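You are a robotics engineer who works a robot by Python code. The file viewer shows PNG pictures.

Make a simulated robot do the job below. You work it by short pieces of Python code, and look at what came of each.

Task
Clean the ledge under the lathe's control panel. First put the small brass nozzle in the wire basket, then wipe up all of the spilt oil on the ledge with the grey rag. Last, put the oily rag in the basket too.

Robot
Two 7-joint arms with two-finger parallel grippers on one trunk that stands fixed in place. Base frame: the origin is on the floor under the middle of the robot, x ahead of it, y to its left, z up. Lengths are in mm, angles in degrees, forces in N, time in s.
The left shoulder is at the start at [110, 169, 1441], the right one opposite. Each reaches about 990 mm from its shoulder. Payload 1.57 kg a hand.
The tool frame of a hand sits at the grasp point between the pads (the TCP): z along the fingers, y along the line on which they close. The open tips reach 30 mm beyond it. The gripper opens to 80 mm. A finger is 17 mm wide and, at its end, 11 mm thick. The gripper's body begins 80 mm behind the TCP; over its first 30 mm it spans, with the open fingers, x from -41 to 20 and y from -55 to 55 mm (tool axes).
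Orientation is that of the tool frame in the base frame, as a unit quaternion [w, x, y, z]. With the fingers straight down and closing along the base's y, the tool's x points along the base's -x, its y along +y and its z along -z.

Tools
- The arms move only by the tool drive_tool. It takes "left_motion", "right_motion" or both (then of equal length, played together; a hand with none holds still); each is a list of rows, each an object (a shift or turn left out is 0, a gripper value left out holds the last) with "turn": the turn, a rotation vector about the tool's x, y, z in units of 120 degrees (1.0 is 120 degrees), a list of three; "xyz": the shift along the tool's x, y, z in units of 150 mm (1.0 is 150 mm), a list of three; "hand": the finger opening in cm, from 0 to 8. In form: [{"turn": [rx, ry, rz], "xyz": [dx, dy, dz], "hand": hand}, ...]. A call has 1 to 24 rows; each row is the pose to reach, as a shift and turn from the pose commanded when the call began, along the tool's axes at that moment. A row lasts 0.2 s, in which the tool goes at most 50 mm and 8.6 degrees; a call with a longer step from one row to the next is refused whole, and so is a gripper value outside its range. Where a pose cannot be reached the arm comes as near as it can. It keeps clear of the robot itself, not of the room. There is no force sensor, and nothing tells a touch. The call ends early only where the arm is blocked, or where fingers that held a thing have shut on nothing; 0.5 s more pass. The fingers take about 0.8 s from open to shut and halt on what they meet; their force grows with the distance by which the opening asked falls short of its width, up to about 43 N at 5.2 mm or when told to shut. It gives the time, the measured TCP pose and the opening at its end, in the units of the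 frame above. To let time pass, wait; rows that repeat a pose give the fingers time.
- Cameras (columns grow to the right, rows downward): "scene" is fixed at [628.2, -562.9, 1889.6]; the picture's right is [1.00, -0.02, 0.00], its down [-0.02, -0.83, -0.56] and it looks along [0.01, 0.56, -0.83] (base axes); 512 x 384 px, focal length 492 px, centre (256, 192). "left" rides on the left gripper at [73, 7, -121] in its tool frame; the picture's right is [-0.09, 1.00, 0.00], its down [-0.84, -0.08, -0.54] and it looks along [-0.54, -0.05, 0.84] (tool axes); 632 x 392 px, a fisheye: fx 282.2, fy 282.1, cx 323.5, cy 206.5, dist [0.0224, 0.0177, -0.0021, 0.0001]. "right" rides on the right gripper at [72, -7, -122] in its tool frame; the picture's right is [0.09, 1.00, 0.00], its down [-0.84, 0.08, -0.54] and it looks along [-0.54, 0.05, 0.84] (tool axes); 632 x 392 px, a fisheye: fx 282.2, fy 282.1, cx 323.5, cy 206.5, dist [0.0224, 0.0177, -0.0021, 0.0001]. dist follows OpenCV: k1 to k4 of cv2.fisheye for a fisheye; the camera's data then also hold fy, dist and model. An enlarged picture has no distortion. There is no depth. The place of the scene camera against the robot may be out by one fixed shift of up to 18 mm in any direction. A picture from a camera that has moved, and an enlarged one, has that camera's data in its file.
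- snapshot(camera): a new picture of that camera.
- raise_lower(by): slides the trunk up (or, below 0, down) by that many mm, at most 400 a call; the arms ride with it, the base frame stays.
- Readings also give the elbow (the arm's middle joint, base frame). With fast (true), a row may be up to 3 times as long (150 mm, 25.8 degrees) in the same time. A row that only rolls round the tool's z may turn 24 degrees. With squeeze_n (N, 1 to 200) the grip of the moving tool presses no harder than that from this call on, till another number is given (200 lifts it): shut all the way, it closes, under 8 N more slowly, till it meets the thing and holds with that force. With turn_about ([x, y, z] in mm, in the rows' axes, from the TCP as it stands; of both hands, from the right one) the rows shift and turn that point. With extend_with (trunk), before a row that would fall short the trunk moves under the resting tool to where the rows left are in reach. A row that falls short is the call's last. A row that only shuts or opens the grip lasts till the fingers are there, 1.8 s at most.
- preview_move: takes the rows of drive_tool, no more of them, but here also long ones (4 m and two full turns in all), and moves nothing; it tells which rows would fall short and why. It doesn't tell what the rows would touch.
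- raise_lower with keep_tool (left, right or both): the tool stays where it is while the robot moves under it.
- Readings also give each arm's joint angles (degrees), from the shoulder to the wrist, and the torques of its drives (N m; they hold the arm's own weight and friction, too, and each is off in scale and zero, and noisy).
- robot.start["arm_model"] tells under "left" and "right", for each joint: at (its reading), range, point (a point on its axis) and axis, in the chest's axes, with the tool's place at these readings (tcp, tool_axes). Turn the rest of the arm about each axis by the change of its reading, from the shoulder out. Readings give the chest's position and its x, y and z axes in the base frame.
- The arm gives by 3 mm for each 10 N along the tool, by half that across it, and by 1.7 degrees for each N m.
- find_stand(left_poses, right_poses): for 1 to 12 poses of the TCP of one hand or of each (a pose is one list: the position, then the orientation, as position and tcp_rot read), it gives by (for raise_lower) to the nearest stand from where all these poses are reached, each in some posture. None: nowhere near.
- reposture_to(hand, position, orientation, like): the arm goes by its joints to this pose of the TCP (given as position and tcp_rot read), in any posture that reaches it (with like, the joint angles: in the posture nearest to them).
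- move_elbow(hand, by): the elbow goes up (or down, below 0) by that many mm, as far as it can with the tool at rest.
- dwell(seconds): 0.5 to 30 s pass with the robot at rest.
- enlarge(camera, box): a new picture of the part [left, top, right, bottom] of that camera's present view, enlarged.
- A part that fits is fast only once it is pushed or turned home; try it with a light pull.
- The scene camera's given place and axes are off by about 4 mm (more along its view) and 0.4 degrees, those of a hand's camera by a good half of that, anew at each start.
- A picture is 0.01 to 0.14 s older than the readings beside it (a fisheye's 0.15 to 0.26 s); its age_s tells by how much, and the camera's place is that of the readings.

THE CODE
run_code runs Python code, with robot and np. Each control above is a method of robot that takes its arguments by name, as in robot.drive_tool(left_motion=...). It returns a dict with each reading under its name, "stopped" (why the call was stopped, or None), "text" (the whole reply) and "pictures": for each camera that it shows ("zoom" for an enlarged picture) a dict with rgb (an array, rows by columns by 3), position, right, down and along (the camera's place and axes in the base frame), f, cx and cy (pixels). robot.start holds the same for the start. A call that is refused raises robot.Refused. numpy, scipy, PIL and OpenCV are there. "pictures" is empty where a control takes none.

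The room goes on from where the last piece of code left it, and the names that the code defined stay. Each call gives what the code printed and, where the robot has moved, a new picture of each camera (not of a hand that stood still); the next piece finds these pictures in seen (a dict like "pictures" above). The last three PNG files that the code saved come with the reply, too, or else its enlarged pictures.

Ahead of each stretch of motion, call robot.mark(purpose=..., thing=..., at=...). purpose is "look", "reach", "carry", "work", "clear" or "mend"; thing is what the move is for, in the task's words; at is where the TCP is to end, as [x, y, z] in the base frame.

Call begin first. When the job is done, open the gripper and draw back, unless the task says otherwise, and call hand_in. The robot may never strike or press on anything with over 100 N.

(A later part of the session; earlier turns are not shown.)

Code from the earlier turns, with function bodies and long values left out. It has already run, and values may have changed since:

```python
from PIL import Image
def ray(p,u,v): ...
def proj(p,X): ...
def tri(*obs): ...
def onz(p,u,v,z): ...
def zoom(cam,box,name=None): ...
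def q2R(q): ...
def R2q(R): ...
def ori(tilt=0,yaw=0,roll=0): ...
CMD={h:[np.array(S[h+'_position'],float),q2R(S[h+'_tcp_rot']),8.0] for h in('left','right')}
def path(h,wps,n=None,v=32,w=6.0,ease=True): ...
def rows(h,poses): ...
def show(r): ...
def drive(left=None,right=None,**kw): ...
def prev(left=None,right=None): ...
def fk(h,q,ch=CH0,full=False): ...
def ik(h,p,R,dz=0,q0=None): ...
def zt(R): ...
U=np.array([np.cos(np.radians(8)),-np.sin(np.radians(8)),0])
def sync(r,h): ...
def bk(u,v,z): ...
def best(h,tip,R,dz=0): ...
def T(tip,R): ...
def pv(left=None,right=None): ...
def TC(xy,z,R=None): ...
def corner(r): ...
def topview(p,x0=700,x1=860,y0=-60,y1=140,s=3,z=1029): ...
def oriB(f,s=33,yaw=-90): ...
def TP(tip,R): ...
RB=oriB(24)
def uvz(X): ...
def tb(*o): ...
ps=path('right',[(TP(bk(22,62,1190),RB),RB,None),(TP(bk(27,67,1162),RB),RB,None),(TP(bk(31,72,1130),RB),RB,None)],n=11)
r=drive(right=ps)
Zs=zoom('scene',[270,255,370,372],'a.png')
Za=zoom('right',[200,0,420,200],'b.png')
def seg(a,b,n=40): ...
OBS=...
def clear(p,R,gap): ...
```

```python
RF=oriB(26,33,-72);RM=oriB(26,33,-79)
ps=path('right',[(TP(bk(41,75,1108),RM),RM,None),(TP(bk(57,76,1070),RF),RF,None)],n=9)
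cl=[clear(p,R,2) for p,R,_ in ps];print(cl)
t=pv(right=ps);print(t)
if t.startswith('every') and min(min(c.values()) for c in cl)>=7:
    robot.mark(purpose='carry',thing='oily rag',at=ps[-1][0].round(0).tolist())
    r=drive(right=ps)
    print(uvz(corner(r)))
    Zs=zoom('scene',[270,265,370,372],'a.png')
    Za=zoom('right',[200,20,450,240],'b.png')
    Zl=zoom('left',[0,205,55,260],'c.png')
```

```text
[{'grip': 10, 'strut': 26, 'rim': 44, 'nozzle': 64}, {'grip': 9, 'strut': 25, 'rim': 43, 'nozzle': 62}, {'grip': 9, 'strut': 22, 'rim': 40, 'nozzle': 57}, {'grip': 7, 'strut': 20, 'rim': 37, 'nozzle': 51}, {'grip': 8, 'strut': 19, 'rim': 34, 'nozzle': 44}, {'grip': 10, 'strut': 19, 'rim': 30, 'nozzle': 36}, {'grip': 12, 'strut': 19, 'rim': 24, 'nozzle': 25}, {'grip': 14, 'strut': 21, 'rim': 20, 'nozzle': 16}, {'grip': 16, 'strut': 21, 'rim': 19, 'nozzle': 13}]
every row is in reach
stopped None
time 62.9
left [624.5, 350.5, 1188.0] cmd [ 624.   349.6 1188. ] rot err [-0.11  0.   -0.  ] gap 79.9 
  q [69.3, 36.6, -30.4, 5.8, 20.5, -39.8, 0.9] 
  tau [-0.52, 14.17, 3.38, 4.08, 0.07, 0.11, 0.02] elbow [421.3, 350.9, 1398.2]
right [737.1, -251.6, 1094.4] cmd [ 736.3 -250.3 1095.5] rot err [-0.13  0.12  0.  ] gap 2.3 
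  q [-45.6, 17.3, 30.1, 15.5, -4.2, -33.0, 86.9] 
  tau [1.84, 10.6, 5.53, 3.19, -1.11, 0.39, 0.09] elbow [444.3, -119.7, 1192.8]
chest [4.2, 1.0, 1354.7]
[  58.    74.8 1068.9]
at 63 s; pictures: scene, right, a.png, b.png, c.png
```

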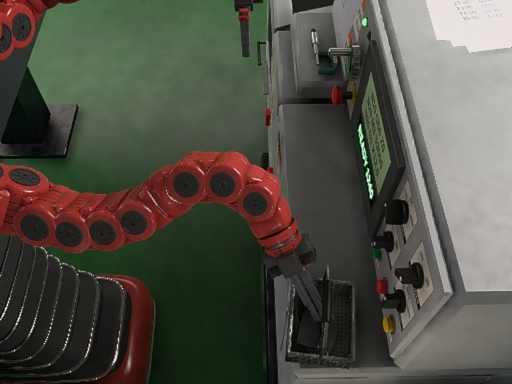

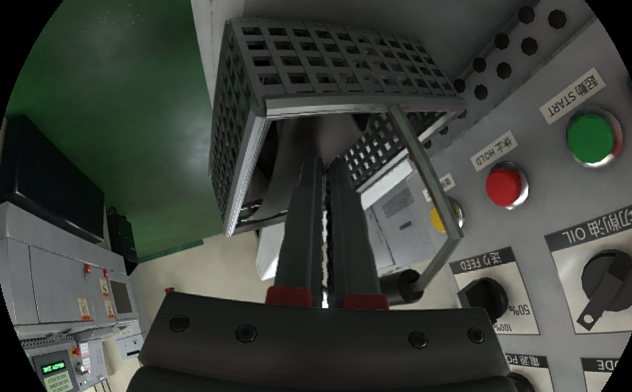

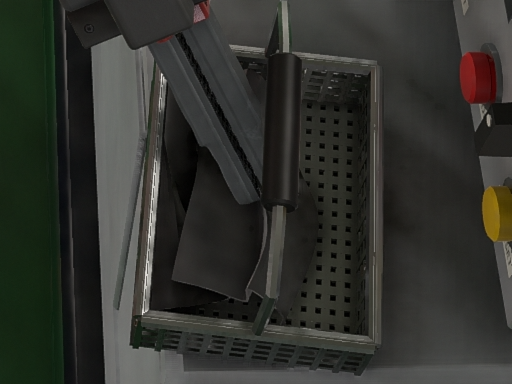

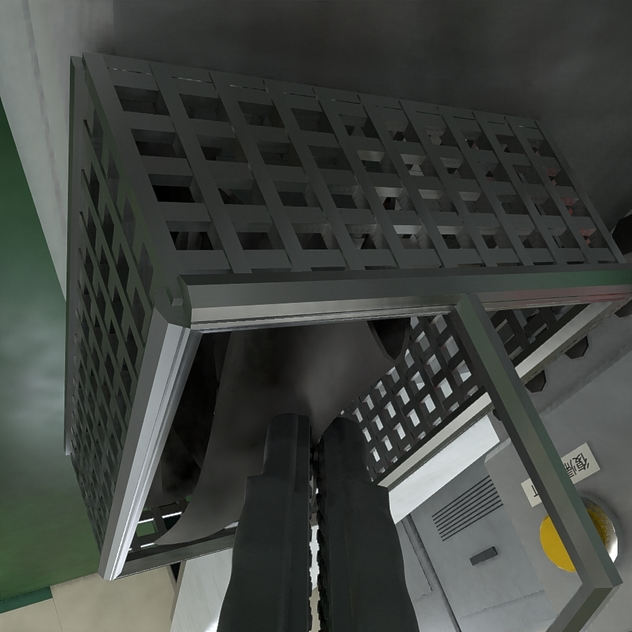

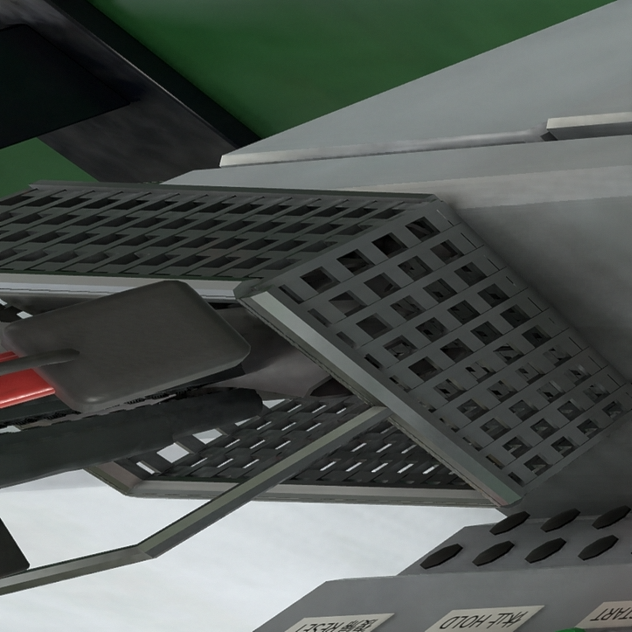

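```python
sync(r,'right')
p0,R0,_=CMD['right']
back=-zt(R0)
CMD['right'][2]=1.8
ps=path('right',[(p0+back*45-U*2,R0,1.8),(p0+back*95-U*10,R0,1.8),(p0+back*150-U*22,R0,5.0)],n=11)
CMD['right'][2]=0.0
ps=[(p0,R0,1.8)]*2+ps
cl=[clear(p,R,g*10) for p,R,g in ps];print([min(c.values()) for c in cl],ps[-1][0])
t=pv(right=ps);print(t)
if t.startswith('every') and min(min(c.values()) for c in cl)>=6:
    robot.mark(purpose='clear',thing='oily rag',at=ps[-1][0].round(0).tolist())
    r=drive(right=ps)
    Zs=zoom('scene',[270,265,370,372],'a.png')
    Za=zoom('right',[230,20,450,200],'b.png')
    Zl=zoom('left',[0,205,55,260],'c.png')
```

```text
[7, 7, 8, 9, 12, 13, 20, 27, 40, 54, 69, 80, 83] [ 649.25982691 -160.53979106 1196.34662402]
right hand would fall short: row 9, 10, 11, 12, 13 (row 9: joint 3, 6 at its end (1 is at the shoulder); short by 19.0 mm and 0.0 degrees; another posture of the arm reaches the last pose; with extend_with the robot looks for a place from which the rows are in reach)
at 63 s; pictures: scene
```

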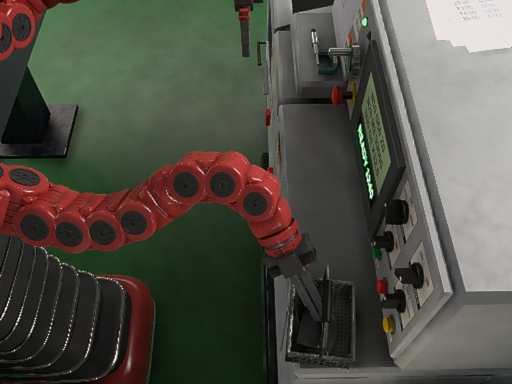

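```python
cands=[]
for (Ra,Rb,e) in ((oriB(21,33,-80),oriB(12,30,-85),(-15,120,1190)),(oriB(20,30,-80),oriB(8,25,-85),(-25,115,1190)),(oriB(22,33,-85),oriB(15,33,-90),(-10,120,1200))):
    CMD['right'][2]=1.8
    ps=path('right',[(p0+back*35-U*2,R0,1.8),(TP(bk(16,107,1128),Ra),Ra,1.8),(TP(bk(*e),Rb),Rb,5.0)],n=12)
    CMD['right'][2]=0.0
    ps=[(p0,R0,1.8)]*2+ps
    cl=[min(clear(p,R,g*10).values()) for p,R,g in ps]
    t=pv(right=ps);print(cl,ps[-1][0].round(),t[:150]);cands.append(ps)
```

```text
[7, 7, 9, 10, 11, 12, 11, 15, 16, 21, 31, 42, 50, 53] [ 680. -199. 1219.] every row is in reach
[7, 7, 9, 10, 12, 11, 10, 15, 16, 22, 32, 45, 53, 56] [ 671. -206. 1220.] every row is in reach
[7, 7, 9, 10, 13, 11, 11, 15, 16, 17, 28, 44, 55, 59] [ 684. -198. 1229.] every row is in reach
at 63 s; pictures: scene
```

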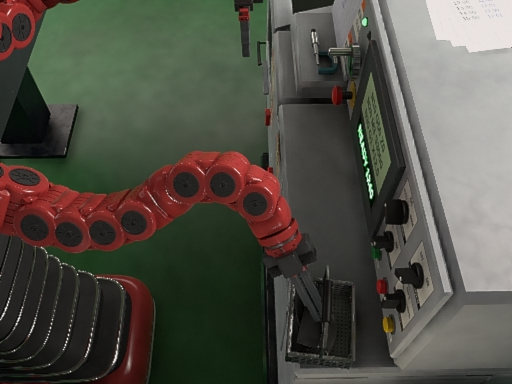

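```python
ps=cands[1]
robot.mark(purpose='clear',thing='oily rag',at=ps[-1][0].round(0).tolist())
r=drive(right=ps)
Zs=zoom('scene',[270,265,370,372],'a.png')
Za=zoom('right',[280,10,480,190],'b.png')
Zl=zoom('left',[0,205,55,260],'c.png')
```

```text
stopped None
time 66.8
left [624.7, 350.8, 1188.3] cmd [ 624.   349.6 1188. ] rot err [-0.11  0.   -0.  ] gap 79.9 
  q [69.3, 36.6, -30.4, 5.8, 20.4, -39.8, 0.9] 
  tau [-0.59, 14.01, 3.08, 3.07, 0.12, 0.13, -0.03] elbow [421.3, 350.9, 1398.2]
right [672.3, -204.7, 1221.7] cmd [ 670.8 -205.6 1220.4] rot err [ 0.06 -0.05  0.29] gap 48.4 
  q [-53.0, 34.3, 27.1, 7.1, -39.6, -37.4, 73.3] 
  tau [2.36, 9.43, -2.06, 3.21, -0.87, 0.19, 0.03] elbow [463.7, -48.5, 1382.7]
chest [3.5, 0.7, 1355.2]
at 67 s; pictures: scene, right, a.png, b.png, c.png
```

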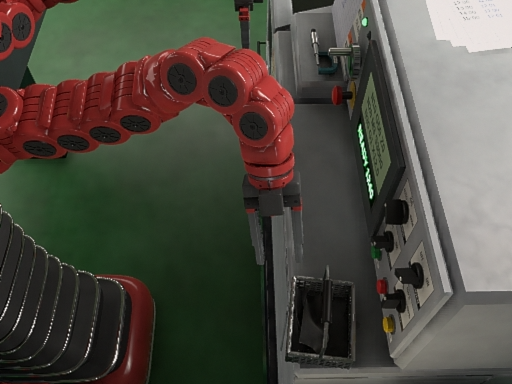

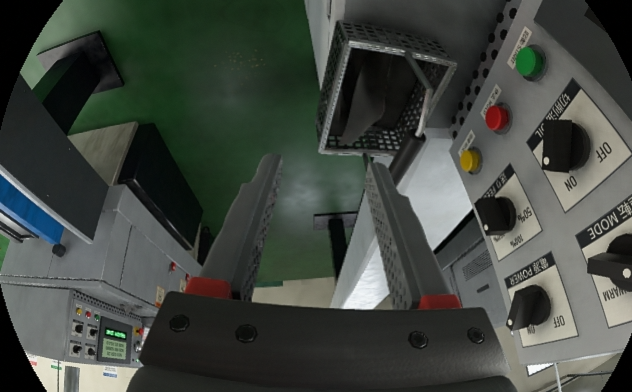

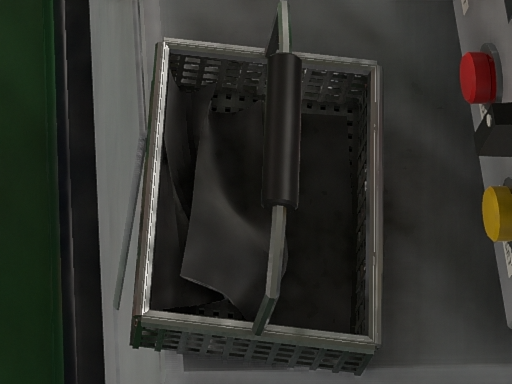

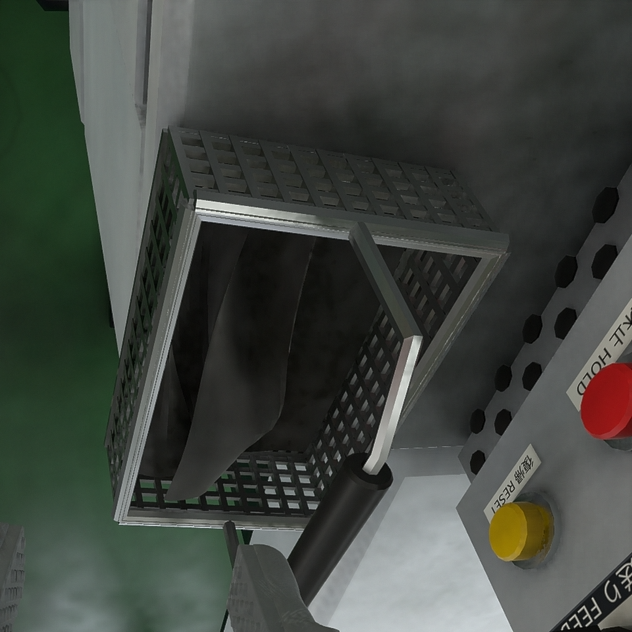

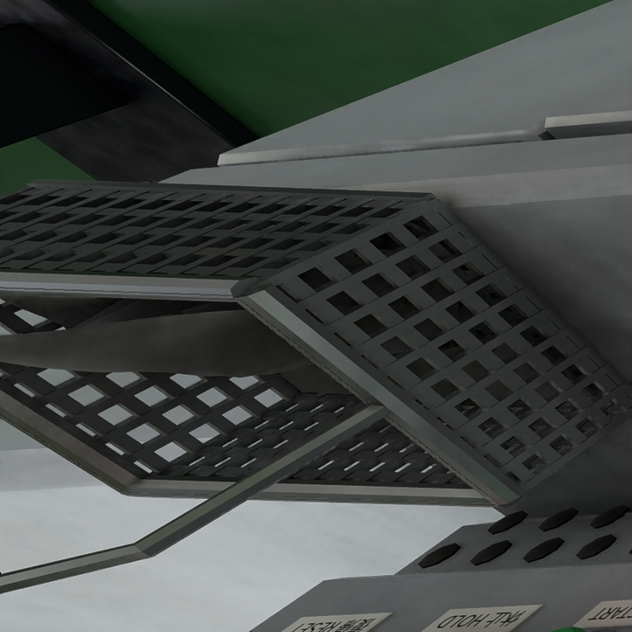

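```python
print('rag high corner',tb((Zs,181,276),(Za,165,502)))
Zs=zoom('scene',[275,100,385,285],'a.png')
Zl=zoom('left',[55,185,215,290],'b.png')
Image.fromarray(np.vstack([topview(Zl,y0=-190,y1=200),topview(Zs,y0=-190,y1=200)])).save('t1.png')
```

```text
rag high corner (array([  19.4,   17.9, 1087.7]), [1.0, 1.0])
at 67 s; pictures: a.png, b.png, t1.png
```

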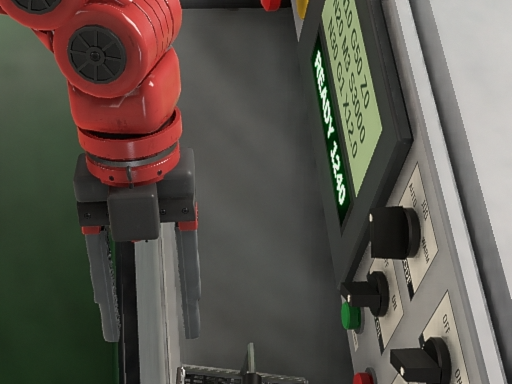

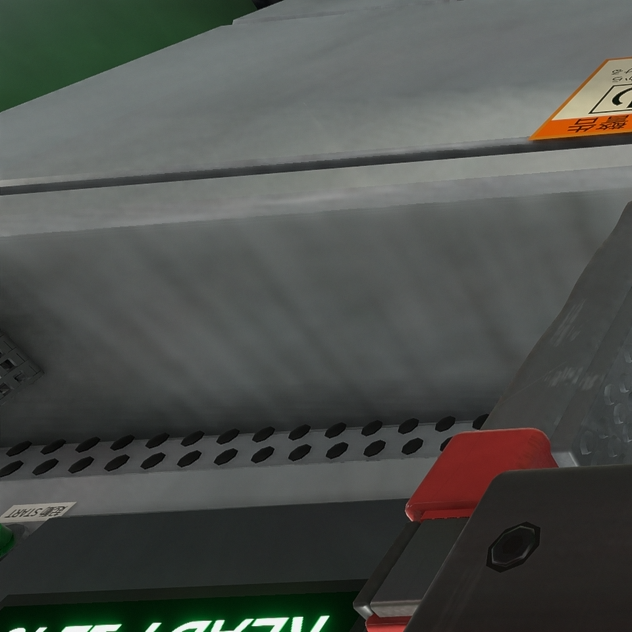

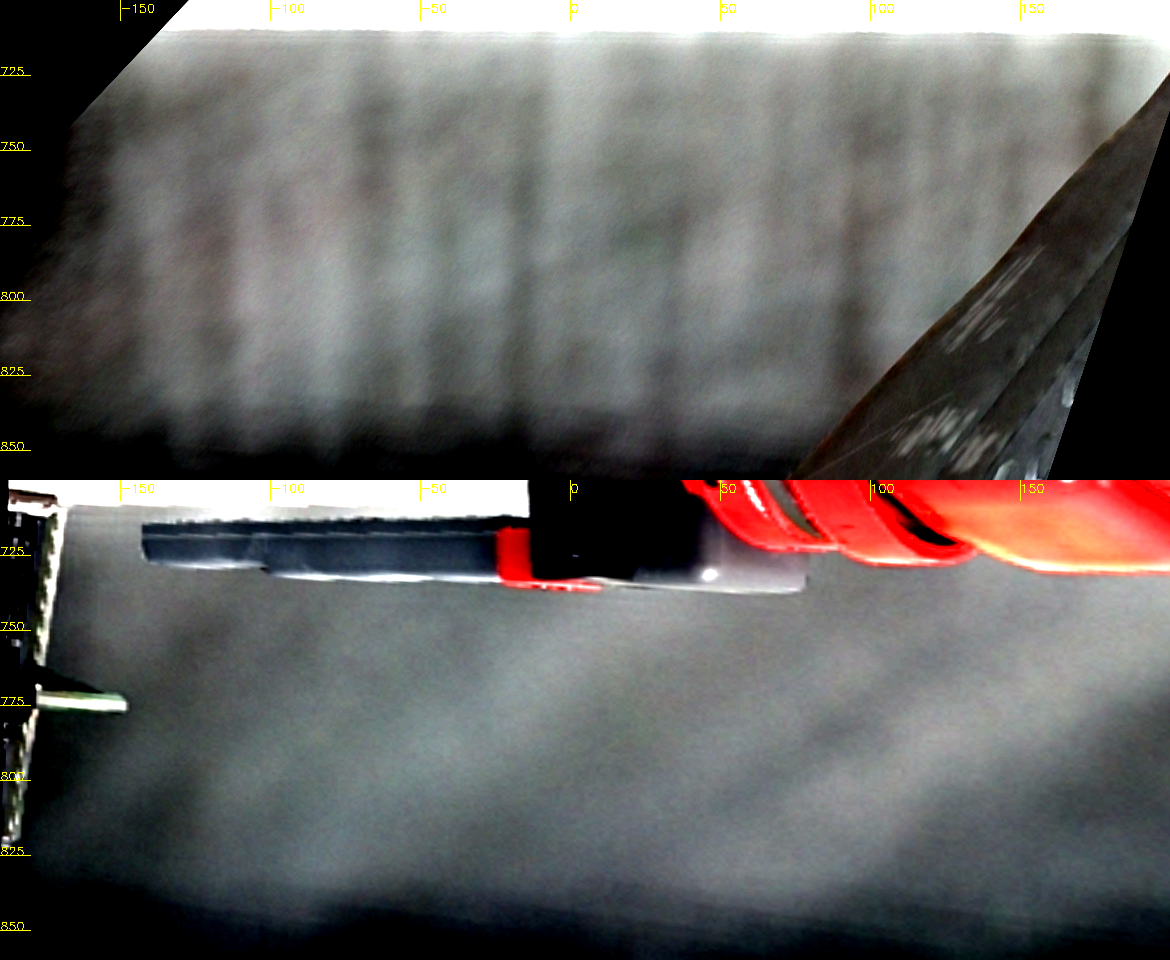

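Request:
hand_in()

```text
Handed in.
```

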